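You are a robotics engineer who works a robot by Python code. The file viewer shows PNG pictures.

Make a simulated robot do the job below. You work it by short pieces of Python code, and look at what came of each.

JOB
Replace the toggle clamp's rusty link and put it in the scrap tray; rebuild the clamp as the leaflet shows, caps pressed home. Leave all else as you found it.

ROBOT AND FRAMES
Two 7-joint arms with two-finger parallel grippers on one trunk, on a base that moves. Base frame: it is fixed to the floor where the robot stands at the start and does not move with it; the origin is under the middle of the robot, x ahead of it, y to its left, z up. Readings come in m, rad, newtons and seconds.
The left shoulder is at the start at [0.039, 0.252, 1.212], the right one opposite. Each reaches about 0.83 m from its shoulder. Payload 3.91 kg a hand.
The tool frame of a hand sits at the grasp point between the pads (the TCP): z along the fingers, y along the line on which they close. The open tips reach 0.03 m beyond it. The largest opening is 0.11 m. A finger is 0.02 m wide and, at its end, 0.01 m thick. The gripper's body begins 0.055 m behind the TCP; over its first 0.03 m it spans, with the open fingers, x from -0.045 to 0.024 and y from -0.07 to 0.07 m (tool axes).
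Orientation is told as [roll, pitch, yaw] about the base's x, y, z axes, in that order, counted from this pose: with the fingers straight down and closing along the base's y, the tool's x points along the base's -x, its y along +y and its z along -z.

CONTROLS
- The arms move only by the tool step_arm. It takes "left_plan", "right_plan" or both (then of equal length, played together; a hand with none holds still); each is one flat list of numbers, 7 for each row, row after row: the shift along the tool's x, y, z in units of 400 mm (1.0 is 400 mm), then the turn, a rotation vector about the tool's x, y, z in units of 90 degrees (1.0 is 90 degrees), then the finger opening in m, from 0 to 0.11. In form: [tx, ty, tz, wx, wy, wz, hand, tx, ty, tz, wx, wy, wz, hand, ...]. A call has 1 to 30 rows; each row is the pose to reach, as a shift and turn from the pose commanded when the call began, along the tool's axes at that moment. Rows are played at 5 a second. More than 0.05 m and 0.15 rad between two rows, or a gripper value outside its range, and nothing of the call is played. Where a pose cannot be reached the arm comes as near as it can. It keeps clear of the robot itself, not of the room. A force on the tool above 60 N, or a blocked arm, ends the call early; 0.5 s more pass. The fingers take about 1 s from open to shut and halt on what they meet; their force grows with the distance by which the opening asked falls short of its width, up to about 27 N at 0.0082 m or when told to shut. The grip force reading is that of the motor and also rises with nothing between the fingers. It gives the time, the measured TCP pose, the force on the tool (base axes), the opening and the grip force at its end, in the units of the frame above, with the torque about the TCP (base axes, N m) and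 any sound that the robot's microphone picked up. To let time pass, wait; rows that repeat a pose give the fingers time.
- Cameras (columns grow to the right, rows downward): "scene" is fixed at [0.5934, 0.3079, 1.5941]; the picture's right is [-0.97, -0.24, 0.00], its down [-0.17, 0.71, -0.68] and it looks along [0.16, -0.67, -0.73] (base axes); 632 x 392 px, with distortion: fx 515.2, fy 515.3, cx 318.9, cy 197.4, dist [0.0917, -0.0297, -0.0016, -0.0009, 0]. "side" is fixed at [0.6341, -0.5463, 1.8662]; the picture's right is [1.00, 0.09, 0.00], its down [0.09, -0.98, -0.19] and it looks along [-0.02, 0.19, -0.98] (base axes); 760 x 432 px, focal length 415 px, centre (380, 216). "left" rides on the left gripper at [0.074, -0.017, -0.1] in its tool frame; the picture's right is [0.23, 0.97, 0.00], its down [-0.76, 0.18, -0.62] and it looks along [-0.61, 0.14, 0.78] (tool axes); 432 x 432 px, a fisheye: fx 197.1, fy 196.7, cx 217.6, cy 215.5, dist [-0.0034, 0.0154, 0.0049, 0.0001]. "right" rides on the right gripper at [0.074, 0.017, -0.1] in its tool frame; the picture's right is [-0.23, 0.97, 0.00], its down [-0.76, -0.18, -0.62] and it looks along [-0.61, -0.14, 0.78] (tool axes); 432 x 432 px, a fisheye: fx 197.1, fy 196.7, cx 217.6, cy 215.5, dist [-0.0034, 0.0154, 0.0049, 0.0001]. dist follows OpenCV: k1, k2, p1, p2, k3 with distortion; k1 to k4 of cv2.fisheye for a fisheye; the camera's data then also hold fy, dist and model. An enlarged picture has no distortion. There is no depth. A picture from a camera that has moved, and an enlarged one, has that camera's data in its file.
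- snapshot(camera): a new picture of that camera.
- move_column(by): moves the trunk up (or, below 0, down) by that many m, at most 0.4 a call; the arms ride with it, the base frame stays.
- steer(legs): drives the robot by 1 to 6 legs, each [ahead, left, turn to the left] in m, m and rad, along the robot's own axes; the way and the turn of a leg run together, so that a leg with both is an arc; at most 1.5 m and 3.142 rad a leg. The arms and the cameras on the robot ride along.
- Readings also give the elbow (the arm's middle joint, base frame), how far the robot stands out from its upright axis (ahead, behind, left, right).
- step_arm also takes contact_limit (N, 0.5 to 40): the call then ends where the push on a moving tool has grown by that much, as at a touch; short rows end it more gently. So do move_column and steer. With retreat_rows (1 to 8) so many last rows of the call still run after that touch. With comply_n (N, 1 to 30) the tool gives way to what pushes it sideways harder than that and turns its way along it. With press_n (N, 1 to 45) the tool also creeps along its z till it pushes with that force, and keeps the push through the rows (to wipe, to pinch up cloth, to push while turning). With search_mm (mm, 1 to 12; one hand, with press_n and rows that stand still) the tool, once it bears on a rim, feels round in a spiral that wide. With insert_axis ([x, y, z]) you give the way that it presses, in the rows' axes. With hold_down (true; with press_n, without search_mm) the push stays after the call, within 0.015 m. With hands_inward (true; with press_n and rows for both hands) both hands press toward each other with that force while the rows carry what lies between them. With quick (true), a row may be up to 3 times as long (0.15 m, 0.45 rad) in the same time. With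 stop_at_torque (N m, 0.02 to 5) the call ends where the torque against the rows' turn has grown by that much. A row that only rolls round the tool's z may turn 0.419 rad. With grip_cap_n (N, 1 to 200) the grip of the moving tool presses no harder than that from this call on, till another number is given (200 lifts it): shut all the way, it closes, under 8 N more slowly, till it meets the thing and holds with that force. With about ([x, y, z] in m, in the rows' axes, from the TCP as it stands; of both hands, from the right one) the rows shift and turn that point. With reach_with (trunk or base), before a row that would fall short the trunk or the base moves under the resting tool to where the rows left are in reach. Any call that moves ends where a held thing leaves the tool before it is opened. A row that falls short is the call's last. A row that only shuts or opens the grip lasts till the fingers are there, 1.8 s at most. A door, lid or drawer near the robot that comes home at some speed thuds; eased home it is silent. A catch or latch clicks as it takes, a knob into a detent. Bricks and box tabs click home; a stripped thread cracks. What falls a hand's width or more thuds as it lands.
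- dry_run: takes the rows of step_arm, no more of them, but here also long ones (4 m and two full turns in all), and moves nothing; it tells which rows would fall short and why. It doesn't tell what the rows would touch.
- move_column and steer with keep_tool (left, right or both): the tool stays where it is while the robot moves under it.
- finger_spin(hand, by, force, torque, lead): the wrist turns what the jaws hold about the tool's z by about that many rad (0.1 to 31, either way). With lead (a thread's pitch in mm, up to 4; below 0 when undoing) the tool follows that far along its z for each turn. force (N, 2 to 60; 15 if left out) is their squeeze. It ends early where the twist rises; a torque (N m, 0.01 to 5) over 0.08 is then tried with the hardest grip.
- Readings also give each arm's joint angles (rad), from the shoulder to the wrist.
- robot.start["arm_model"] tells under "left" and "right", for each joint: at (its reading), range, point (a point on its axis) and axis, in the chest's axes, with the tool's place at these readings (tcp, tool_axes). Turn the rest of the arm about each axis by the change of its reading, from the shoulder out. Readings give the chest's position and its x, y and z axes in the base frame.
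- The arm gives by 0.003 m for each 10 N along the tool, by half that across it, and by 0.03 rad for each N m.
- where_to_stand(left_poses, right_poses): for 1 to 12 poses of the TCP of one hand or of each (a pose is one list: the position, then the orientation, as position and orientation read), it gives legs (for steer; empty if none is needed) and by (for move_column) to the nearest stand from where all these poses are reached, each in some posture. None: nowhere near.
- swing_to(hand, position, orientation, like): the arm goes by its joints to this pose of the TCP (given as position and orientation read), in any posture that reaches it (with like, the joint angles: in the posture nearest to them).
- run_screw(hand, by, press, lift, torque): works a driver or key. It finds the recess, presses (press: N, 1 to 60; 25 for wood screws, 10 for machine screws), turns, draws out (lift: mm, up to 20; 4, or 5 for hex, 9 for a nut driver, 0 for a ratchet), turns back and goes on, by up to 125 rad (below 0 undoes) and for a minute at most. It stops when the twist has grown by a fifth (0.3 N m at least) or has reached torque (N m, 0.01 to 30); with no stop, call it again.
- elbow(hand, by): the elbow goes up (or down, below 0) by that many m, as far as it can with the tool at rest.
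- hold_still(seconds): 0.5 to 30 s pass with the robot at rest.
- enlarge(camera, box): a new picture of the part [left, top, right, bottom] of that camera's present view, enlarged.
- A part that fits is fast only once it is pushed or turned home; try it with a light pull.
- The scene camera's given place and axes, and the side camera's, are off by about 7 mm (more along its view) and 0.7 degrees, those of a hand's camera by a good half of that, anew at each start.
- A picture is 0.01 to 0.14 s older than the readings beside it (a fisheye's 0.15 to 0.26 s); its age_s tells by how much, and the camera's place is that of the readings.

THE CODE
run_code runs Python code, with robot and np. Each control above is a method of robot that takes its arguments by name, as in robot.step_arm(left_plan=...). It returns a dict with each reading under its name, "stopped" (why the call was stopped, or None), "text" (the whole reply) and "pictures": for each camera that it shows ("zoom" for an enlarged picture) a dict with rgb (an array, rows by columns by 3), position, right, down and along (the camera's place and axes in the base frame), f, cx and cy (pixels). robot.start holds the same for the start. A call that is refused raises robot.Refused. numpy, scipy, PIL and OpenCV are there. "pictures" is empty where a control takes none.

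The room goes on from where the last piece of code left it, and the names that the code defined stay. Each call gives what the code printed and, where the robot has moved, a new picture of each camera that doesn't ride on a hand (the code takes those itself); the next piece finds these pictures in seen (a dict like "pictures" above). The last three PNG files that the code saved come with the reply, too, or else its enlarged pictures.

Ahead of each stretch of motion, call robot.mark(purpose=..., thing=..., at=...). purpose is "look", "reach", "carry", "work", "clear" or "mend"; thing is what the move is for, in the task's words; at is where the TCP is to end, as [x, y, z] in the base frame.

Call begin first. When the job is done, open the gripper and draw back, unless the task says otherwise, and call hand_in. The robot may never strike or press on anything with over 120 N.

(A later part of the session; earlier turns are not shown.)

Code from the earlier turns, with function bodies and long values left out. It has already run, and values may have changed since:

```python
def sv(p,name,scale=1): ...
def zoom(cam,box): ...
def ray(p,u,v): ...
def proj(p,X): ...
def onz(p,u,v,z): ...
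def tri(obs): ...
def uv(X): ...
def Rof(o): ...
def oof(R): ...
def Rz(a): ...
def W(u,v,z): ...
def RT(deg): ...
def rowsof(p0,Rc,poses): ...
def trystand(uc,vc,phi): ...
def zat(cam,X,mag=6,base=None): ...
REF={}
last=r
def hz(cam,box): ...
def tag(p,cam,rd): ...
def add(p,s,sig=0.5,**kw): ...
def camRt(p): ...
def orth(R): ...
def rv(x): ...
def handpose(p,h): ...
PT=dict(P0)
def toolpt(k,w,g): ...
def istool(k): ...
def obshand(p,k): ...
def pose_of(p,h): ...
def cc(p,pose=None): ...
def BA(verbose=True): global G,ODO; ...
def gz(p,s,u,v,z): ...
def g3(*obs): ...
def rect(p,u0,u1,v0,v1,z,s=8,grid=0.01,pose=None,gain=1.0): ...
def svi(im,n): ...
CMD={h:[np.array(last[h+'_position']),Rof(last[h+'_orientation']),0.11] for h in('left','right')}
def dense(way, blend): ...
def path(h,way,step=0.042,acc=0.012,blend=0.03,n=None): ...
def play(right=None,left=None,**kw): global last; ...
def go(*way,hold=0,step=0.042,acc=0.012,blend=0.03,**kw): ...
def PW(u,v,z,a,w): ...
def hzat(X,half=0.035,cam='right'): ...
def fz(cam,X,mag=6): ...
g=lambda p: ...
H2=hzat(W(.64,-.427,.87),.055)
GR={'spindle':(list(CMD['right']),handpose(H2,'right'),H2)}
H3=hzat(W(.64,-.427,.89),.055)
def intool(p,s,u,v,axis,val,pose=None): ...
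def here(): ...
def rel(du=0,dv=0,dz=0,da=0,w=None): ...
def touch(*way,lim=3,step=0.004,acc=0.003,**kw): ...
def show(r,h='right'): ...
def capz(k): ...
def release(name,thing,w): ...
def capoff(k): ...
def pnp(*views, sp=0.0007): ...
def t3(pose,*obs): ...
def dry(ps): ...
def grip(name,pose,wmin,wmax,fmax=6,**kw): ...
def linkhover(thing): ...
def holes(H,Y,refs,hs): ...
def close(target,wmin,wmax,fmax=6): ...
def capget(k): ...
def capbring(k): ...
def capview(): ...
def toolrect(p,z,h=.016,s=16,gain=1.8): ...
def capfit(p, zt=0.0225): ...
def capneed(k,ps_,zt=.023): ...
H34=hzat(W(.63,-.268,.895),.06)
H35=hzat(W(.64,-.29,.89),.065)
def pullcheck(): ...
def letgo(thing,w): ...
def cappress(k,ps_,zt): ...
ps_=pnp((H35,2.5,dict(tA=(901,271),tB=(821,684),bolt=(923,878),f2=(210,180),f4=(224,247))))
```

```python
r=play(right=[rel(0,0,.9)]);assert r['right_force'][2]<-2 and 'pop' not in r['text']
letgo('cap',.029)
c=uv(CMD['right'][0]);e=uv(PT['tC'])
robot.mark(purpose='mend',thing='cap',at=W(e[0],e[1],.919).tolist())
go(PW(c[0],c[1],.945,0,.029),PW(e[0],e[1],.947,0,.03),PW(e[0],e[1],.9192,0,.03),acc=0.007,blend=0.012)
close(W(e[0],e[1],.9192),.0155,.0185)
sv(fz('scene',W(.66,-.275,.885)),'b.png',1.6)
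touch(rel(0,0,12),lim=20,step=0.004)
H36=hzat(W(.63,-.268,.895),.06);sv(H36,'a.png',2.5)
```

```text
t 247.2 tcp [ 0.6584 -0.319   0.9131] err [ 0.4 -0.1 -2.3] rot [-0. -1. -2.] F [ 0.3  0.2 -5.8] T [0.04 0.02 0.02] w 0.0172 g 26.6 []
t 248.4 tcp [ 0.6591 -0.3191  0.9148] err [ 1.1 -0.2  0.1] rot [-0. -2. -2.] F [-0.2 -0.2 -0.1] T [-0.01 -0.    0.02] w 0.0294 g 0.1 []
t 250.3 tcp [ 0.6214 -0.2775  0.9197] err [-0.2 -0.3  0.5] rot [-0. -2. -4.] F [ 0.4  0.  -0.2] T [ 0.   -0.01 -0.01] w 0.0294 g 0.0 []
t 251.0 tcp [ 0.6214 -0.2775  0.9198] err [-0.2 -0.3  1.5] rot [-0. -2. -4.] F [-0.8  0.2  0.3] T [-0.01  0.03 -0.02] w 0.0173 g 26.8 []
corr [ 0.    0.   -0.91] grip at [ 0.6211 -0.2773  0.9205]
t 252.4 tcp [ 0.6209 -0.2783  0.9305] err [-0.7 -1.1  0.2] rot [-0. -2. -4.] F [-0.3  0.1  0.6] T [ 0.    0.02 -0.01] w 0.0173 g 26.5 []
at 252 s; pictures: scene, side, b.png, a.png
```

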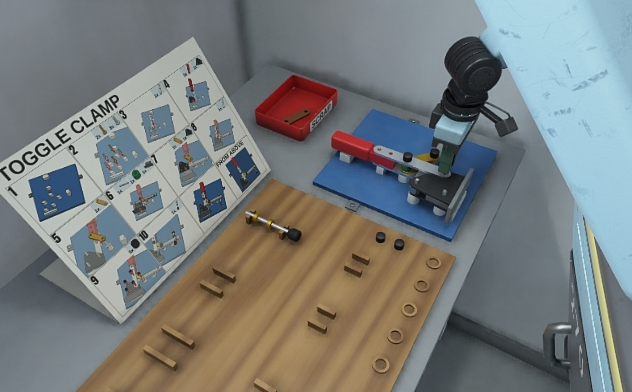

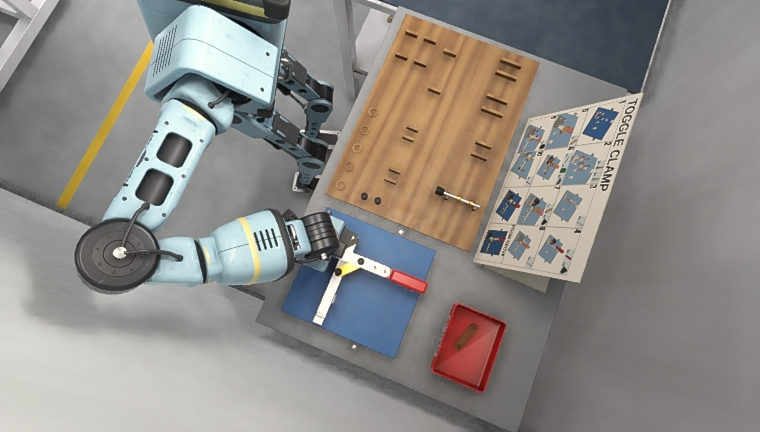

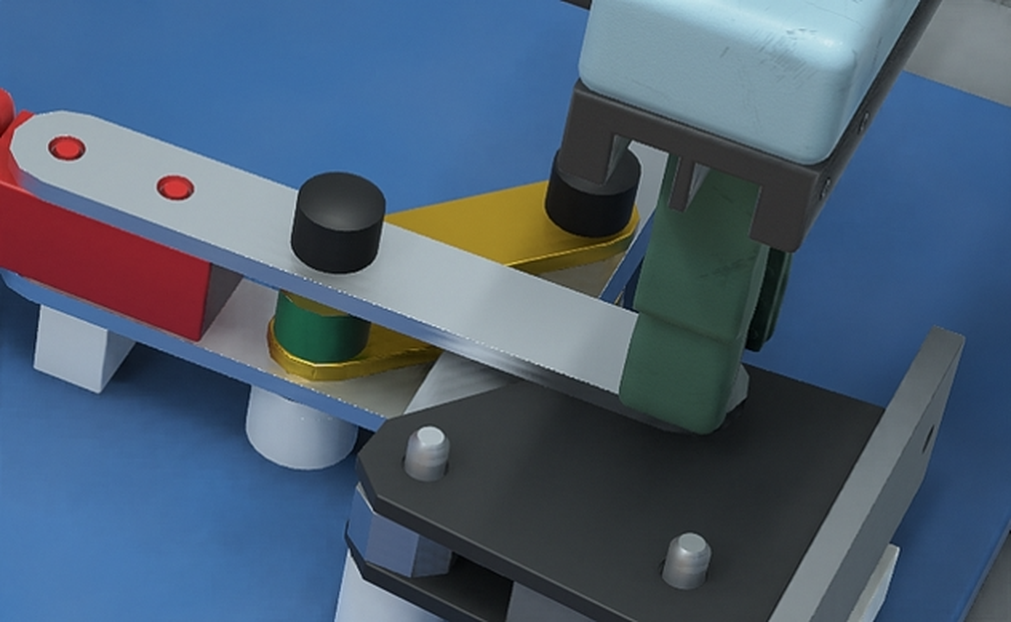

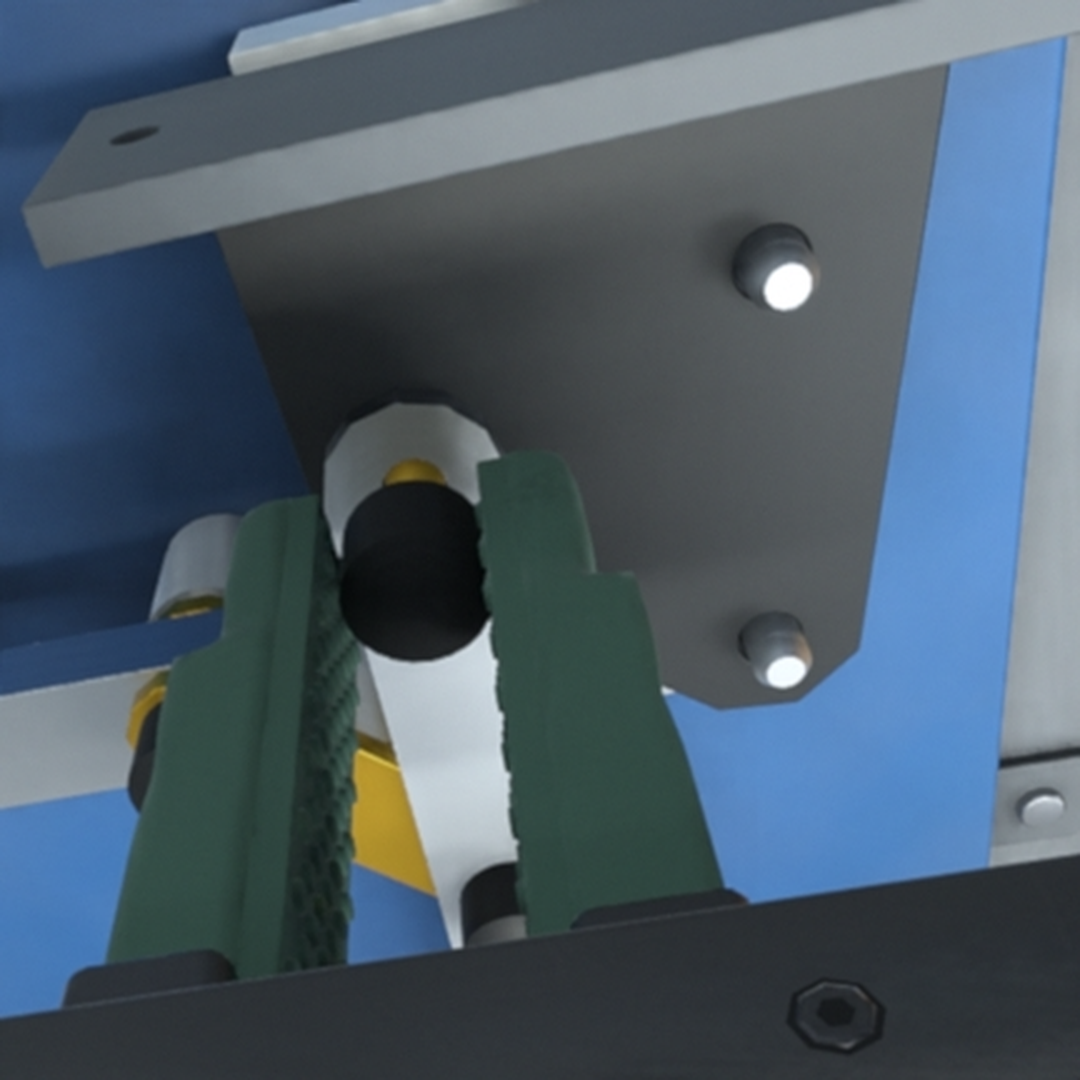

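```python
def pullcheck():
    z=here()[0][2];dz=(z-CMD['right'][0][2])*1000
    dz=.5*(dz+.6)+.5*(last['right_force'][2]+3.2)/2.7
    r=play(right=[rel(0,0,dz*.65),rel(0,0,dz)]);txt=r['text']
    for i in range(3):
        if r['right_force'][2]<-1.9: break
        r=play(right=[rel(0,0,float(np.clip((r['right_force'][2]+3.6)/3,.6,1.5)))]);txt+=r['text']
    z2=here()[0][2];print('pull',r['right_force'][2],'rose',round((z2-z)*1000,1))
    return r['right_force'][2]<-1.9 and 'pop' not in txt
ps_=pnp((H36,2.5,dict(tA=(788,286),tB=(787,673),bolt=(1042,806),f2=(23,210),f4=(45,268))))
cappress('C',ps_,.0232)
capget('B');capbring('B')
H37=hzat(W(.64,-.24,.89),.06);sv(H37,'a.png',2.5)
```

```text
pnp [ 0.6221 -0.2773  0.9287] vs cmd [ 0.5 -0.1 -1.6] [-0.6 -2.7 -2.5] res [-0.3 -1.3 -0.5 -1.6  0.   3.3  0.4  1.   0.5  0.1]
cap fit [ 2.5628 -0.0017 -0.0002] need [-2.3  0.3 -1.8]
t 254.0 tcp [ 0.6215 -0.277   0.9182] err [ 1.8 -0.   0.7] rot [-0. -2. -4.] F [0.8 1.2 2.9] T [ 0.05 -0.04 -0.02] w 0.0173 g 26.4 ['heard: snap']
cap top over pin tip 3.8
t 254.7 tcp [ 0.6212 -0.2767  0.9184] err [ 1.5  0.3 -1.1] rot [-0. -4. -4.] F [ 2.3 -0.  -6.2] T [ 0.   -0.11 -0.02] w 0.0173 g 26.7 []
pull -6.2 rose 0.2
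t 255.9 tcp [ 0.6214 -0.2781  0.9189] err [ 1.7 -1.1  0.1] rot [-0. -2. -2.] F [-1.3  0.3  0.1] T [ 0.02 -0.01 -0.02] w 0.0289 g 0.1 []
t 258.8 tcp [ 0.6759 -0.1147  0.8575] err [ 0.9 -0.9 -0.5] rot [-0. -2. -4.] F [ 0.1  0.6 -0.3] T [0.01 0.   0.01] w 0.0289 g 0.0 []
t 259.3 tcp [ 0.6759 -0.1148  0.8574] err [ 0.9 -1.  -0.6] rot [-0. -2. -4.] F [ 0.5 -0.5  0.6] T [-0.01 -0.   -0.01] w 0.0171 g 26.9 []
corr [0. 0. 0.] grip at [ 0.6751 -0.1141  0.8582]
t 262.0 tcp [ 0.6588 -0.2323  0.9251] err [-0.5 -0.5  0.2] rot [-0. -2. -2.] F [ 0.8 -0.3  0. ] T [-0.   -0.03  0.03] w 0.0171 g 26.5 []
at 262 s; pictures: scene, side, a.png
```

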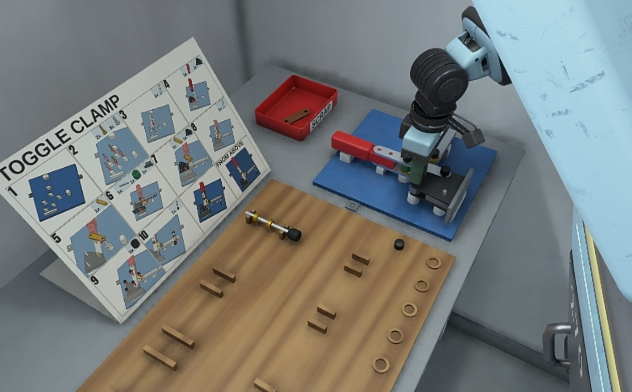

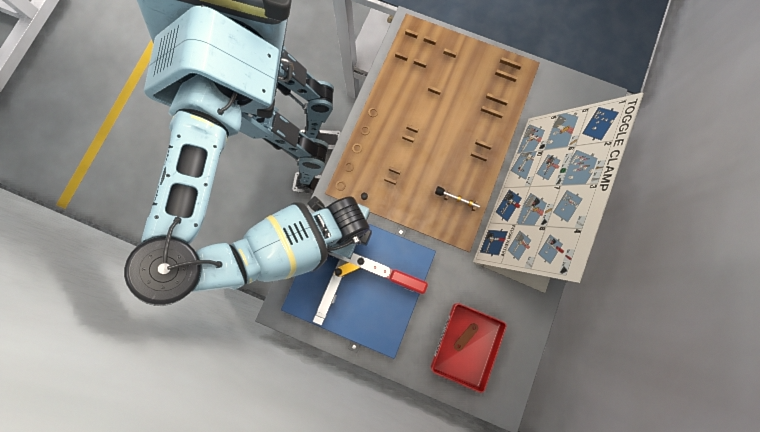

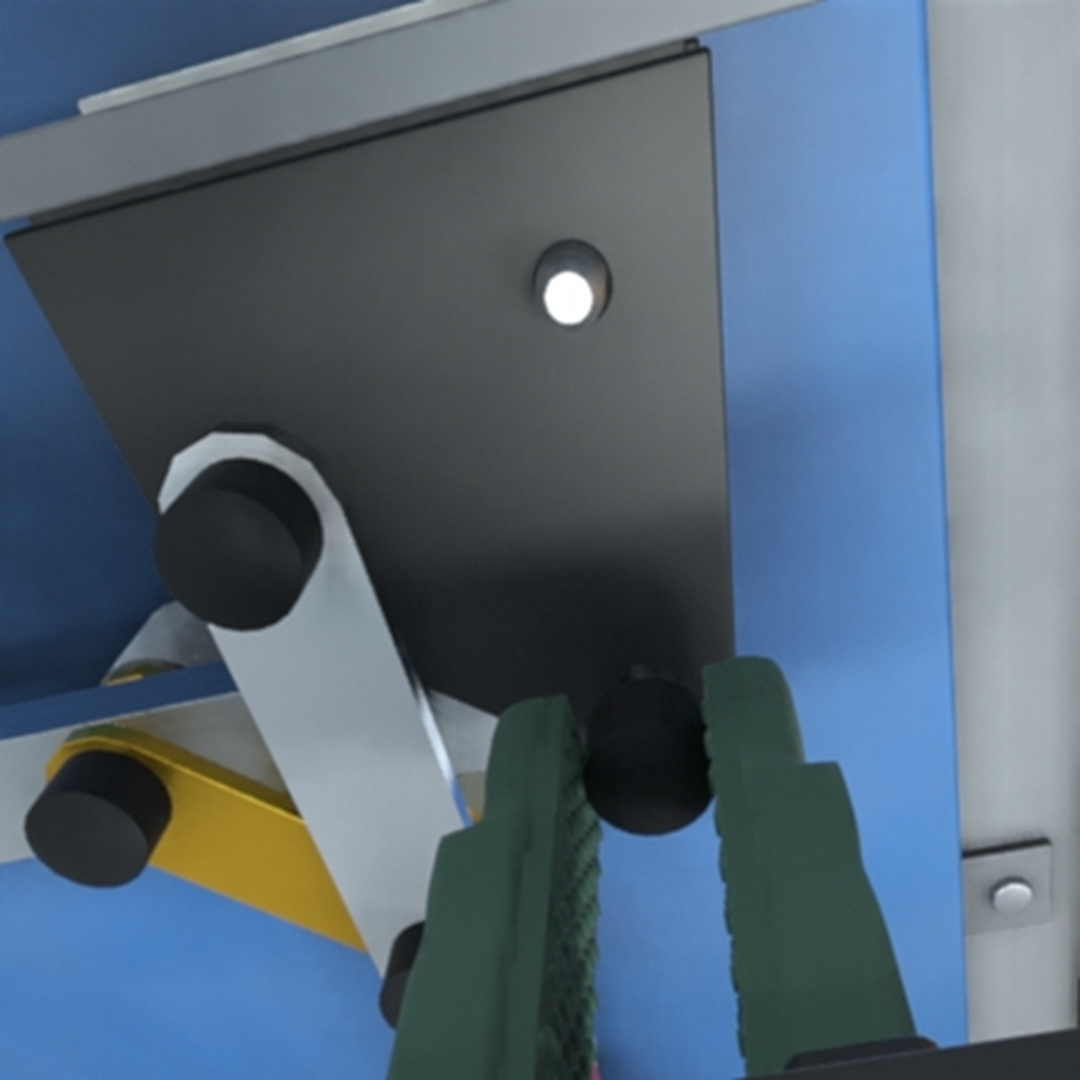

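```python
for k in 'ABCDE': PT[k]=PT['t'+k]+W(0,0,.0047)
def pullcheck():
    z=here()[0][2];dz=(z-CMD['right'][0][2])*1000
    dz=.5*(dz+.4)+.5*(last['right_force'][2]+2.6)/3
    r=play(right=[rel(0,0,dz*.65),rel(0,0,dz)]);txt=r['text']
    for i in range(3):
        if r['right_force'][2]<-1.9: break
        r=play(right=[rel(0,0,float(np.clip((r['right_force'][2]+3.6)/3,.6,1.4)))]);txt+=r['text']
    z2=here()[0][2];print('pull',r['right_force'][2],'rose',round((z2-z)*1000,1))
    return r['right_force'][2]<-1.9 and 'pop' not in txt
ps_=pnp((H37,2.5,dict(tA=(568,298),C=(227,559),E=(90,839))))
cappress('B',ps_,.0227)
capget('A');capbring('A')
H38=hzat(W(.62,-.24,.89),.06);sv(H38,'a.png',2.5)
```

```text
pnp [ 0.6592 -0.232   0.9258] vs cmd [-0.1 -0.2  0.9] [-1.  -1.4 -0.8] res [-0.6 -1.7  1.   2.1 -0.4  0.3]
cap fit [ 1.5266 -0.0008 -0.0002] need [-0.8  0.5 -4.7]
t 263.4 tcp [ 0.6586 -0.2316  0.9129] err [-0.1 -0.2  3.7] rot [-3. -5. -3.] F [ 0.1 -1.6 11.4] T [-0.07 -0.    0.  ] w 0.0171 g 27.3 ['heard: snap']
cap top over pin tip 4.1
t 264.0 tcp [ 0.6586 -0.2316  0.913 ] err [-0.1 -0.2 -0.8] rot [-3. -3. -3.] F [ 1.5 -0.7  0.1] T [-0.06 -0.04  0.  ] w 0.0171 g 26.7 []
t 264.5 tcp [ 0.6586 -0.2315  0.9132] err [-0.1 -0.1 -1.8] rot [-3.  1. -4.] F [-0.6 -0.7 -4.7] T [-0.04  0.01  0.01] w 0.0171 g 27.2 []
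pull -4.7 rose 0.5
t 265.7 tcp [ 0.6587 -0.2313  0.9141] err [ 0.1  0.1 -0.2] rot [-3. -1. -4.] F [ 0.1 -0.4  0.3] T [0. 0. 0.] w 0.029 g 0.0 []
t 268.3 tcp [ 0.6386 -0.1152  0.8596] err [0.1 0.3 1.6] rot [-3. -1. -4.] F [-0.2  0.2 -0.1] T [-0.03 -0.04 -0.04] w 0.029 g 0.1 []
t 269.0 tcp [ 0.6388 -0.1153  0.8578] err [0.3 0.2 0.6] rot [-1. -1. -2.] F [-0.2  0.3 -0.4] T [ 0.02 -0.01  0.  ] w 0.0174 g 26.8 []
corr [ 0.    0.   -0.84] grip at [ 0.6384 -0.1149  0.858 ]
t 271.7 tcp [ 0.6047 -0.2301  0.9244] err [ 0.7 -0.3 -0.7] rot [-1.  1. -2.] F [ 0.1 -1.1  0.5] T [-0.01  0.01 -0.01] w 0.0174 g 27.0 []
at 272 s; pictures: scene, side, a.png
```

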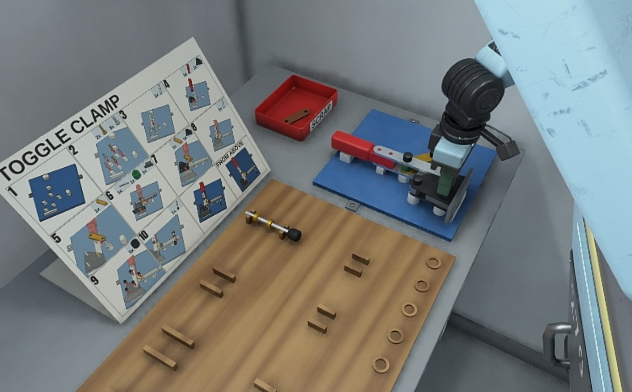

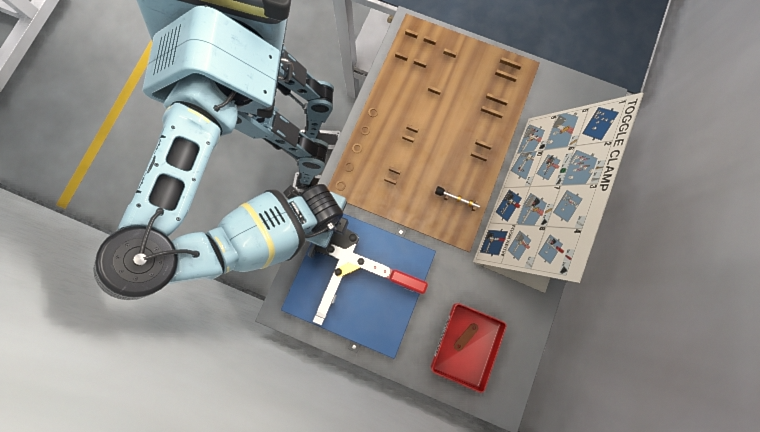

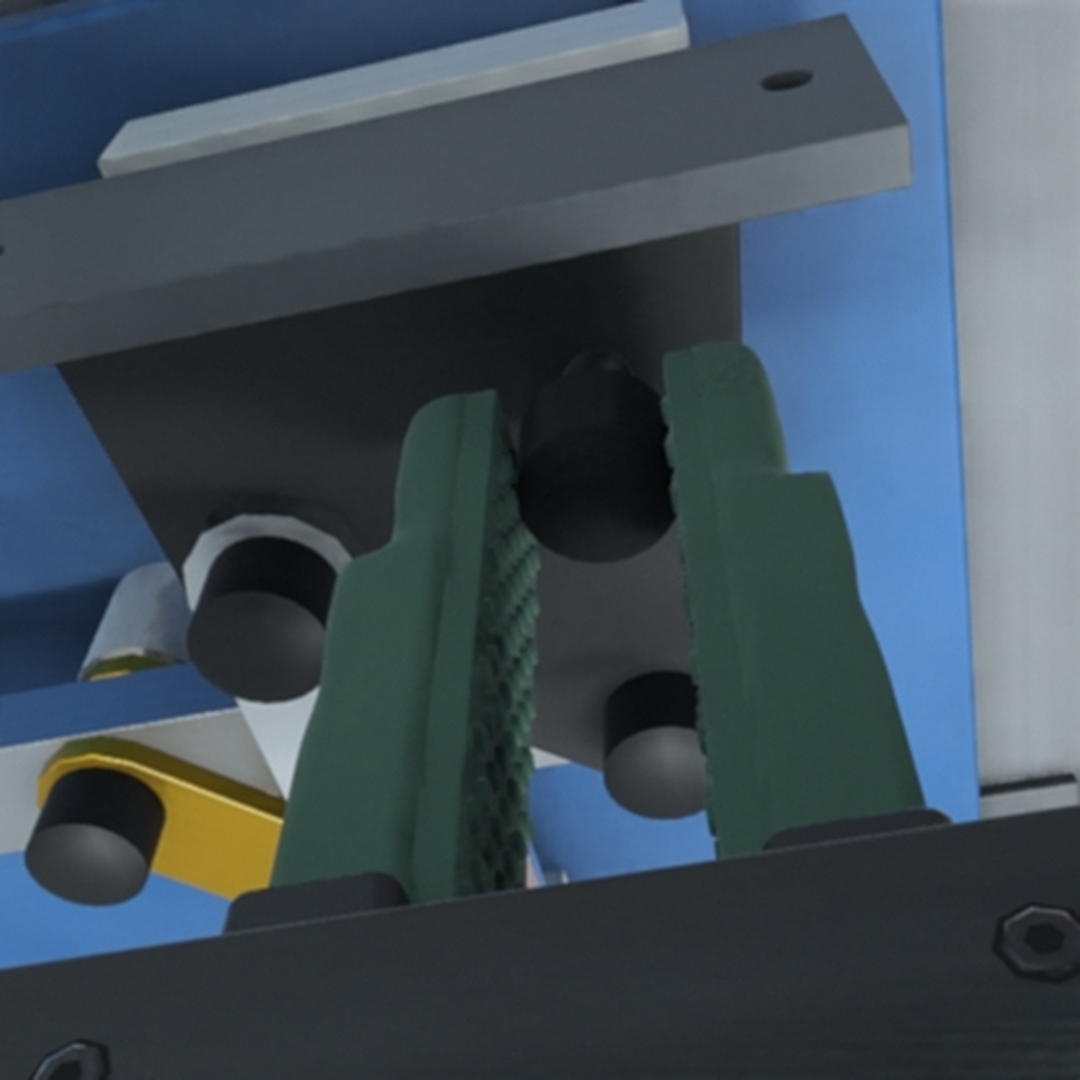

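```python
ps_=pnp((H38,2.5,dict(C=(259,646),E=(88,864),B=(662,772),f1=(909,124),f3=(911,186))))
cappress('A',ps_,.0225)
T14=fz('side',W(.865,-.033,.84));svi(rect(T14,.795,.935,-.055,-.012,.84,9),'a.png')
T15=fz('side',W(.655,-.41,.87));svi(np.vstack([rect(REF['s_spin'],.57,.71,-.45,-.405,.8667,9),rect(T15,.57,.71,-.45,-.405,.8667,9)]),'b.png')
print(uv(GR['spindle'][1][0]),uv(GR['spindle_rest'][1][0]))
```

```text
pnp [ 0.6038 -0.2298  0.9262] vs cmd [-0.2  0.   1.1] [-1.8 -0.1 -0.3] res [-0.6  1.   0.   0.2  1.9  0.2 -2.1  0.6  0.8 -2.1]
cap fit [ 0.739  -0.0006 -0.0002] need [-0.4  0.2 -5.1]
t 273.2 tcp [ 0.6023 -0.2291  0.9131] err [-1.4  0.5  4.1] rot [-5. -3. -1.] F [-1.8 -1.1 15.7] T [-0.06  0.08  0.01] w 0.0174 g 27.4 ['heard: snap']
cap top over pin tip 4.5
t 273.8 tcp [ 0.6024 -0.2292  0.9133] err [-1.3  0.5 -1.3] rot [ 1. -2. -3.] F [ 0.5  0.5 -3.2] T [-0.01 -0.    0.03] w 0.0174 g 26.5 []
pull -3.2 rose 0.1
t 274.6 tcp [ 0.6026 -0.2295  0.9156] err [-1.   0.1  1.7] rot [ 1. -3. -3.] F [-0.4  1.   0.4] T [-0.01  0.01 -0.01] w 0.0288 g 0.1 []
[ 0.6283 -0.4263  0.8915] [ 0.852  -0.0351  0.8652]
at 275 s; pictures: scene, side, a.png, b.png
```

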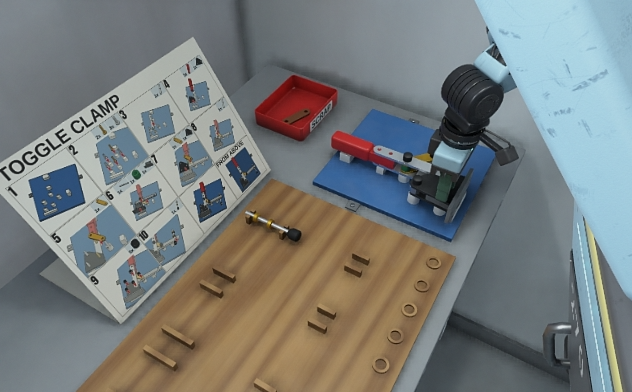

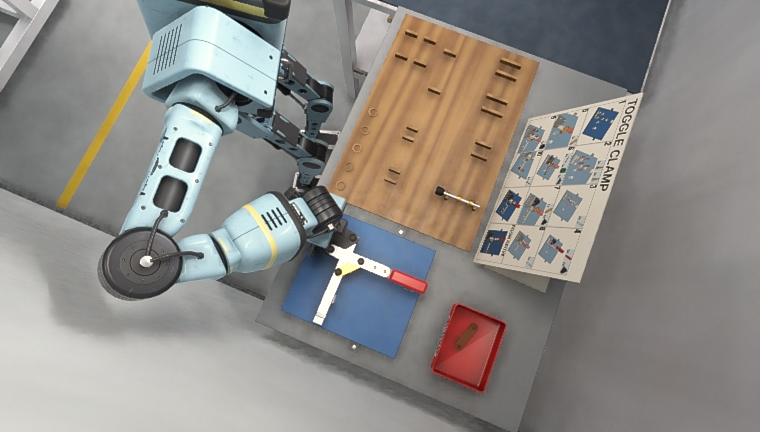

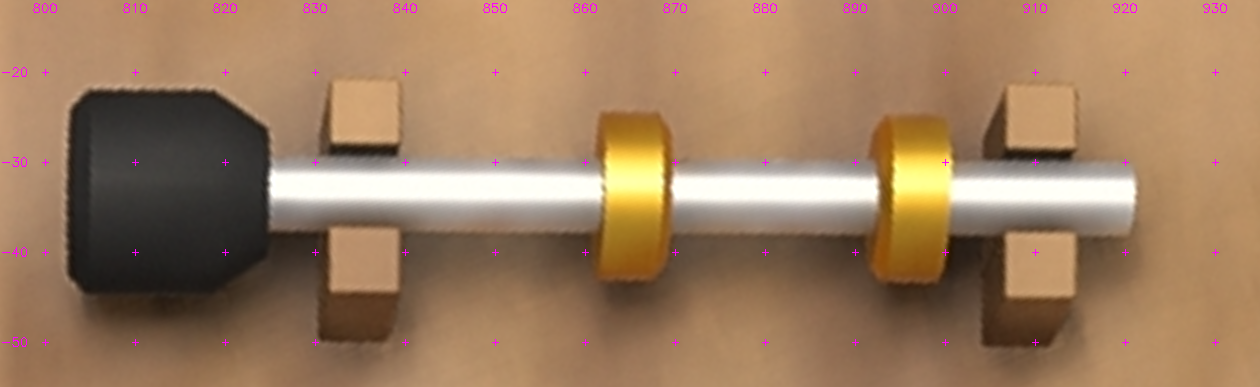

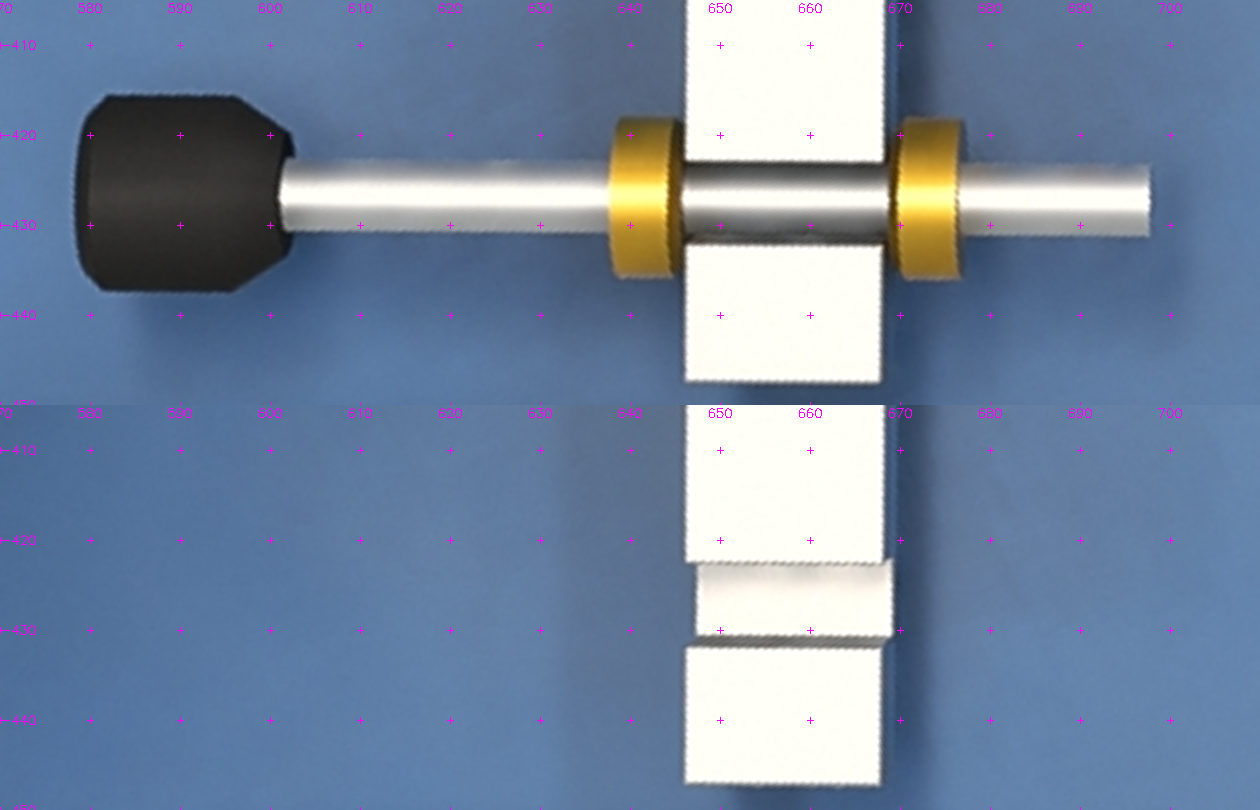

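```python
c=uv(CMD['right'][0])
robot.mark(purpose='reach',thing='spindle of the toggle clamp',at=W(.8506,-.0336,.8645).tolist())
go(PW(c[0],c[1],.962,0,.029),PW(.8506,-.0336,.945,-.3,.032),PW(.8506,-.0336,.8645,-.3,.032),acc=0.008,blend=0.03,hold=1)
print(uv(here()[0]))
H39=hzat(W(.85,-.033,.845),.045);sv(H39,'a.png',2.5);svi(toolrect(H39,.0245,h=.03,s=12,gain=1.2),'b.png')
```

```text
t 278.3 tcp [ 0.85   -0.033   0.8653] err [-0.6  0.6  0.8] rot [1. 3. 3.] F [ 0.9 -0.6  0.5] T [0.02 0.03 0.02] w 0.0318 g 0.0 []
[ 0.85   -0.0326  0.8661]
at 278 s; pictures: scene, side, a.png, b.png
```

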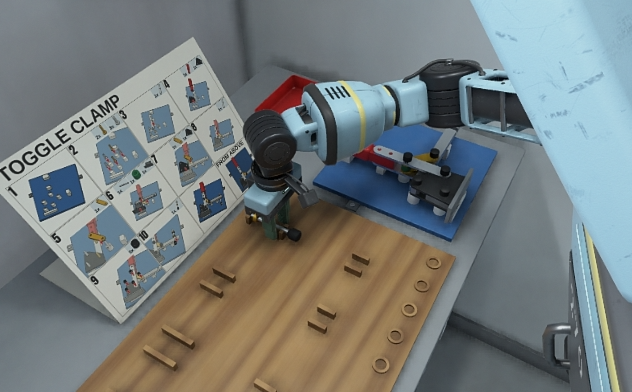

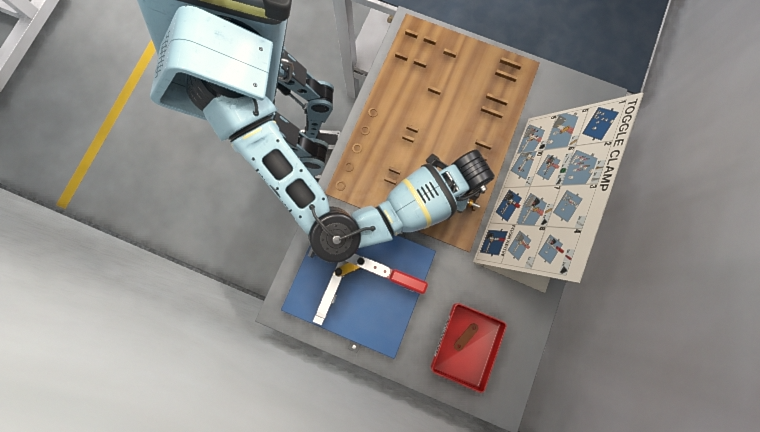

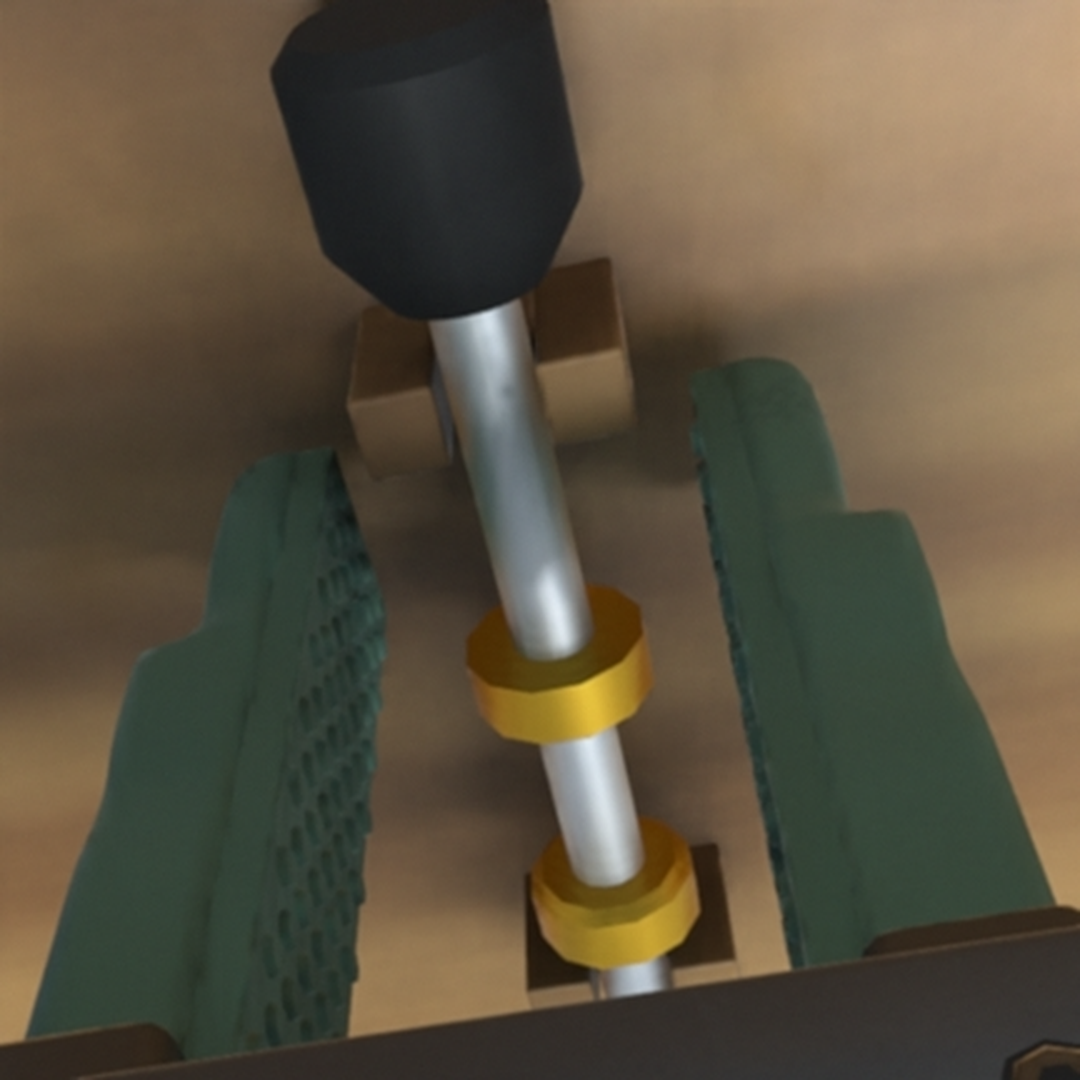

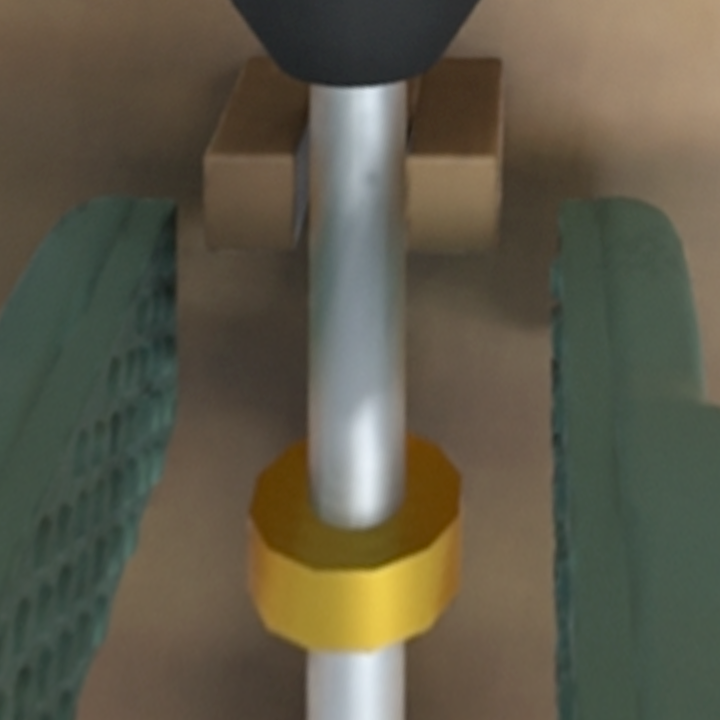

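```python
import inspect
P,R=here(); print(uv(P), CMD['right'])
a=hzat(W(.865,-.0336,.84),90); sv(a,'a.png',1)
b=fz('scene',W(.87,-.0336,.85)); sv(b,'b.png',1)
c=fz('side',W(.87,-.0336,.85)); sv(c,'c.png',1)
```

```text
[ 0.85   -0.0326  0.8661] [array([ 0.80360914, -0.28082321,  0.8645    ]), array([[-0.9547608 ,  0.29737487,  0.        ],
       [ 0.29737487,  0.9547608 ,  0.        ],
       [ 0.        , -0.        , -1.        ]]), np.float64(0.032)]
at 278 s; pictures: a.png, b.png, c.png
```

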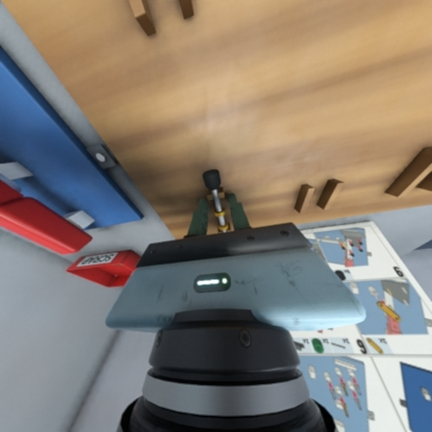

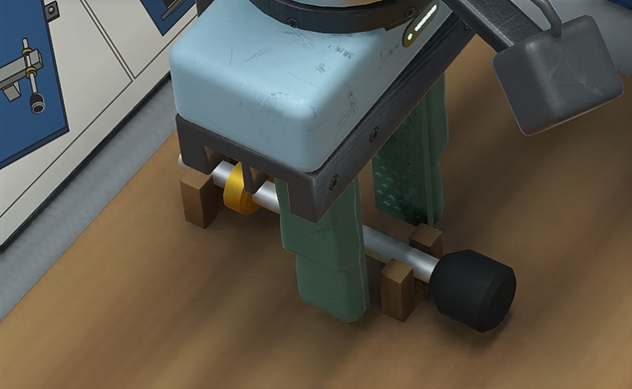

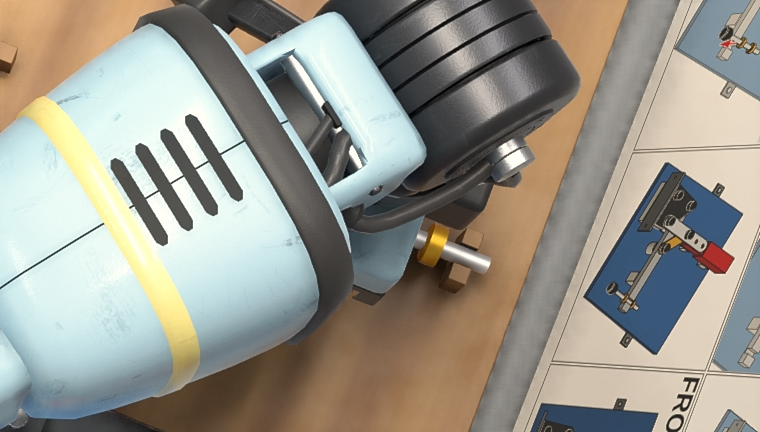

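```python
a=hzat(W(.86,-.0336,.84),0.04); sv(a,'a.png',2)
sv(H2,'b.png',2); sv(H3,'c.png',2)
```

```text
at 278 s; pictures: a.png, b.png, c.png
```

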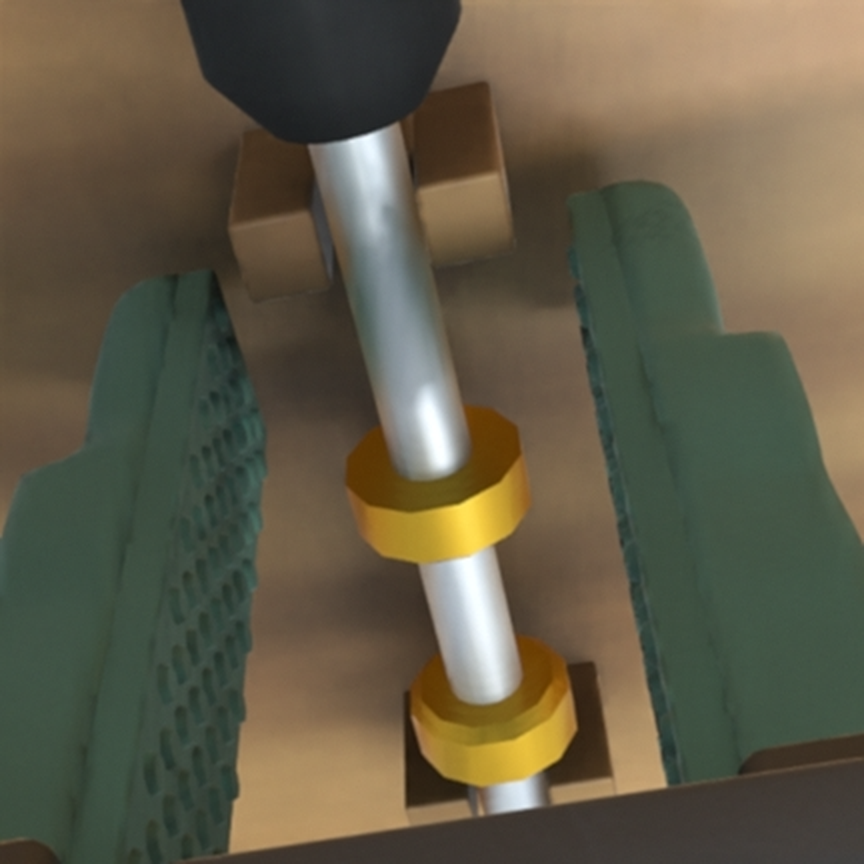

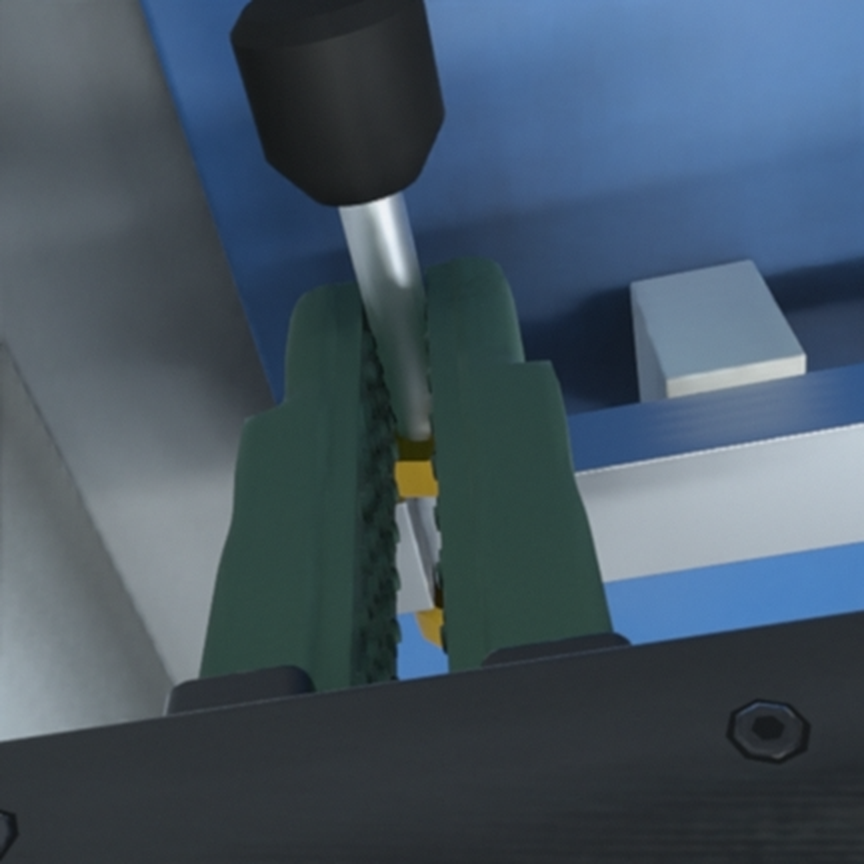

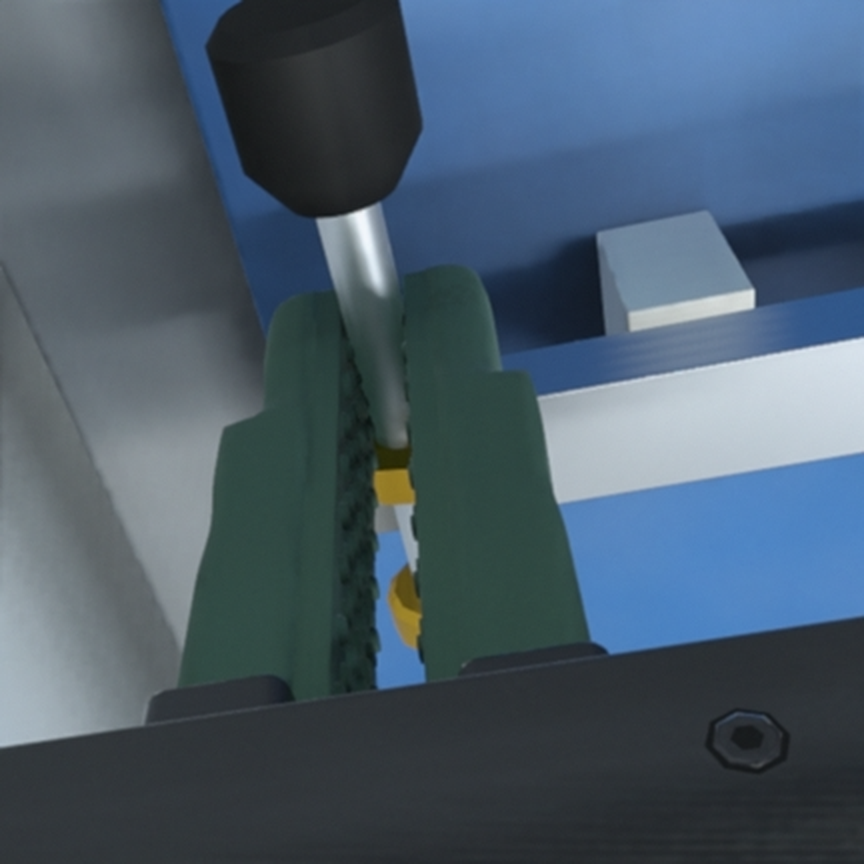

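```python
TH='spindle of the toggle clamp'
robot.mark(purpose='reach',thing=TH,at=W(.8506,-.0336,.8643).tolist())
a=rel(.5,-.4,-1.4)
r=play(right=[a,(a[0],a[1],0)])
print(r['text'])
print(uv(here()[0]))
G1=hzat(W(.86,-.0336,.84),0.04); sv(G1,'a.png',2)
G1s=fz('scene',W(.87,-.0336,.85)); sv(G1s,'b.png',2)
G1d=fz('side',W(.87,-.0336,.85)); sv(G1d,'c.png',1.5)
```

```text
t 278.9 tcp [ 0.8521 -0.0344  0.8625] err [ 1.  -0.4 -0.6] rot [3. 3. 3.] F [0.6 0.9 0.7] T [ 0.02  0.04 -0.02] w 0.0069 g 26.8 []
time_s: 278.9
left_position: [0.6984, 0.3671, 1.1092]
left_orientation: [0.004, -0.004, 0.5]
left_force: [-0.5, -0.1, 1.2]
left_ft_torque: [-0.02, 0.0, 0.01]
left_width: 0.11
left_finger_force: 0.1
left_joint angles: [2.096, 1.162, -1.55, 2.066, -1.393, 1.724, -1.723]
left_elbow: [0.493, 0.5859, 1.2445]
right_position: [0.8048, -0.282, 0.8625]
right_orientation: [0.003, 0.003, -0.299]
right_force: [0.8, 0.7, 0.7]
right_ft_torque: [0.03, 0.03, -0.02]
right_width: 0.0069
right_finger_force: 26.8
right_joint angles: [1.22, 0.824, -1.068, 1.539, 1.145, -1.546, 0.908]
right_elbow: [0.5392, -0.4354, 1.0714]
right joints allow a turn about the tool's z of: [2.618, -4.014]
trunk travel left (down, up): [-0.468, 0.047]
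robot x, y, heading: [0.2963, 0.0447, -0.005]
stands out: [0.56, 0.28, 0.613, 0.557]
chest position: [0.3158, 0.0439, 1.2187]
chest axes: [[0.9529, -0.0016, -0.3032], [0.0017, 1.0, -0.0001], [0.3032, -0.0005, 0.9529]]
[ 0.8517 -0.0342  0.863 ]
at 279 s; pictures: scene, side, a.png, b.png, c.png
```

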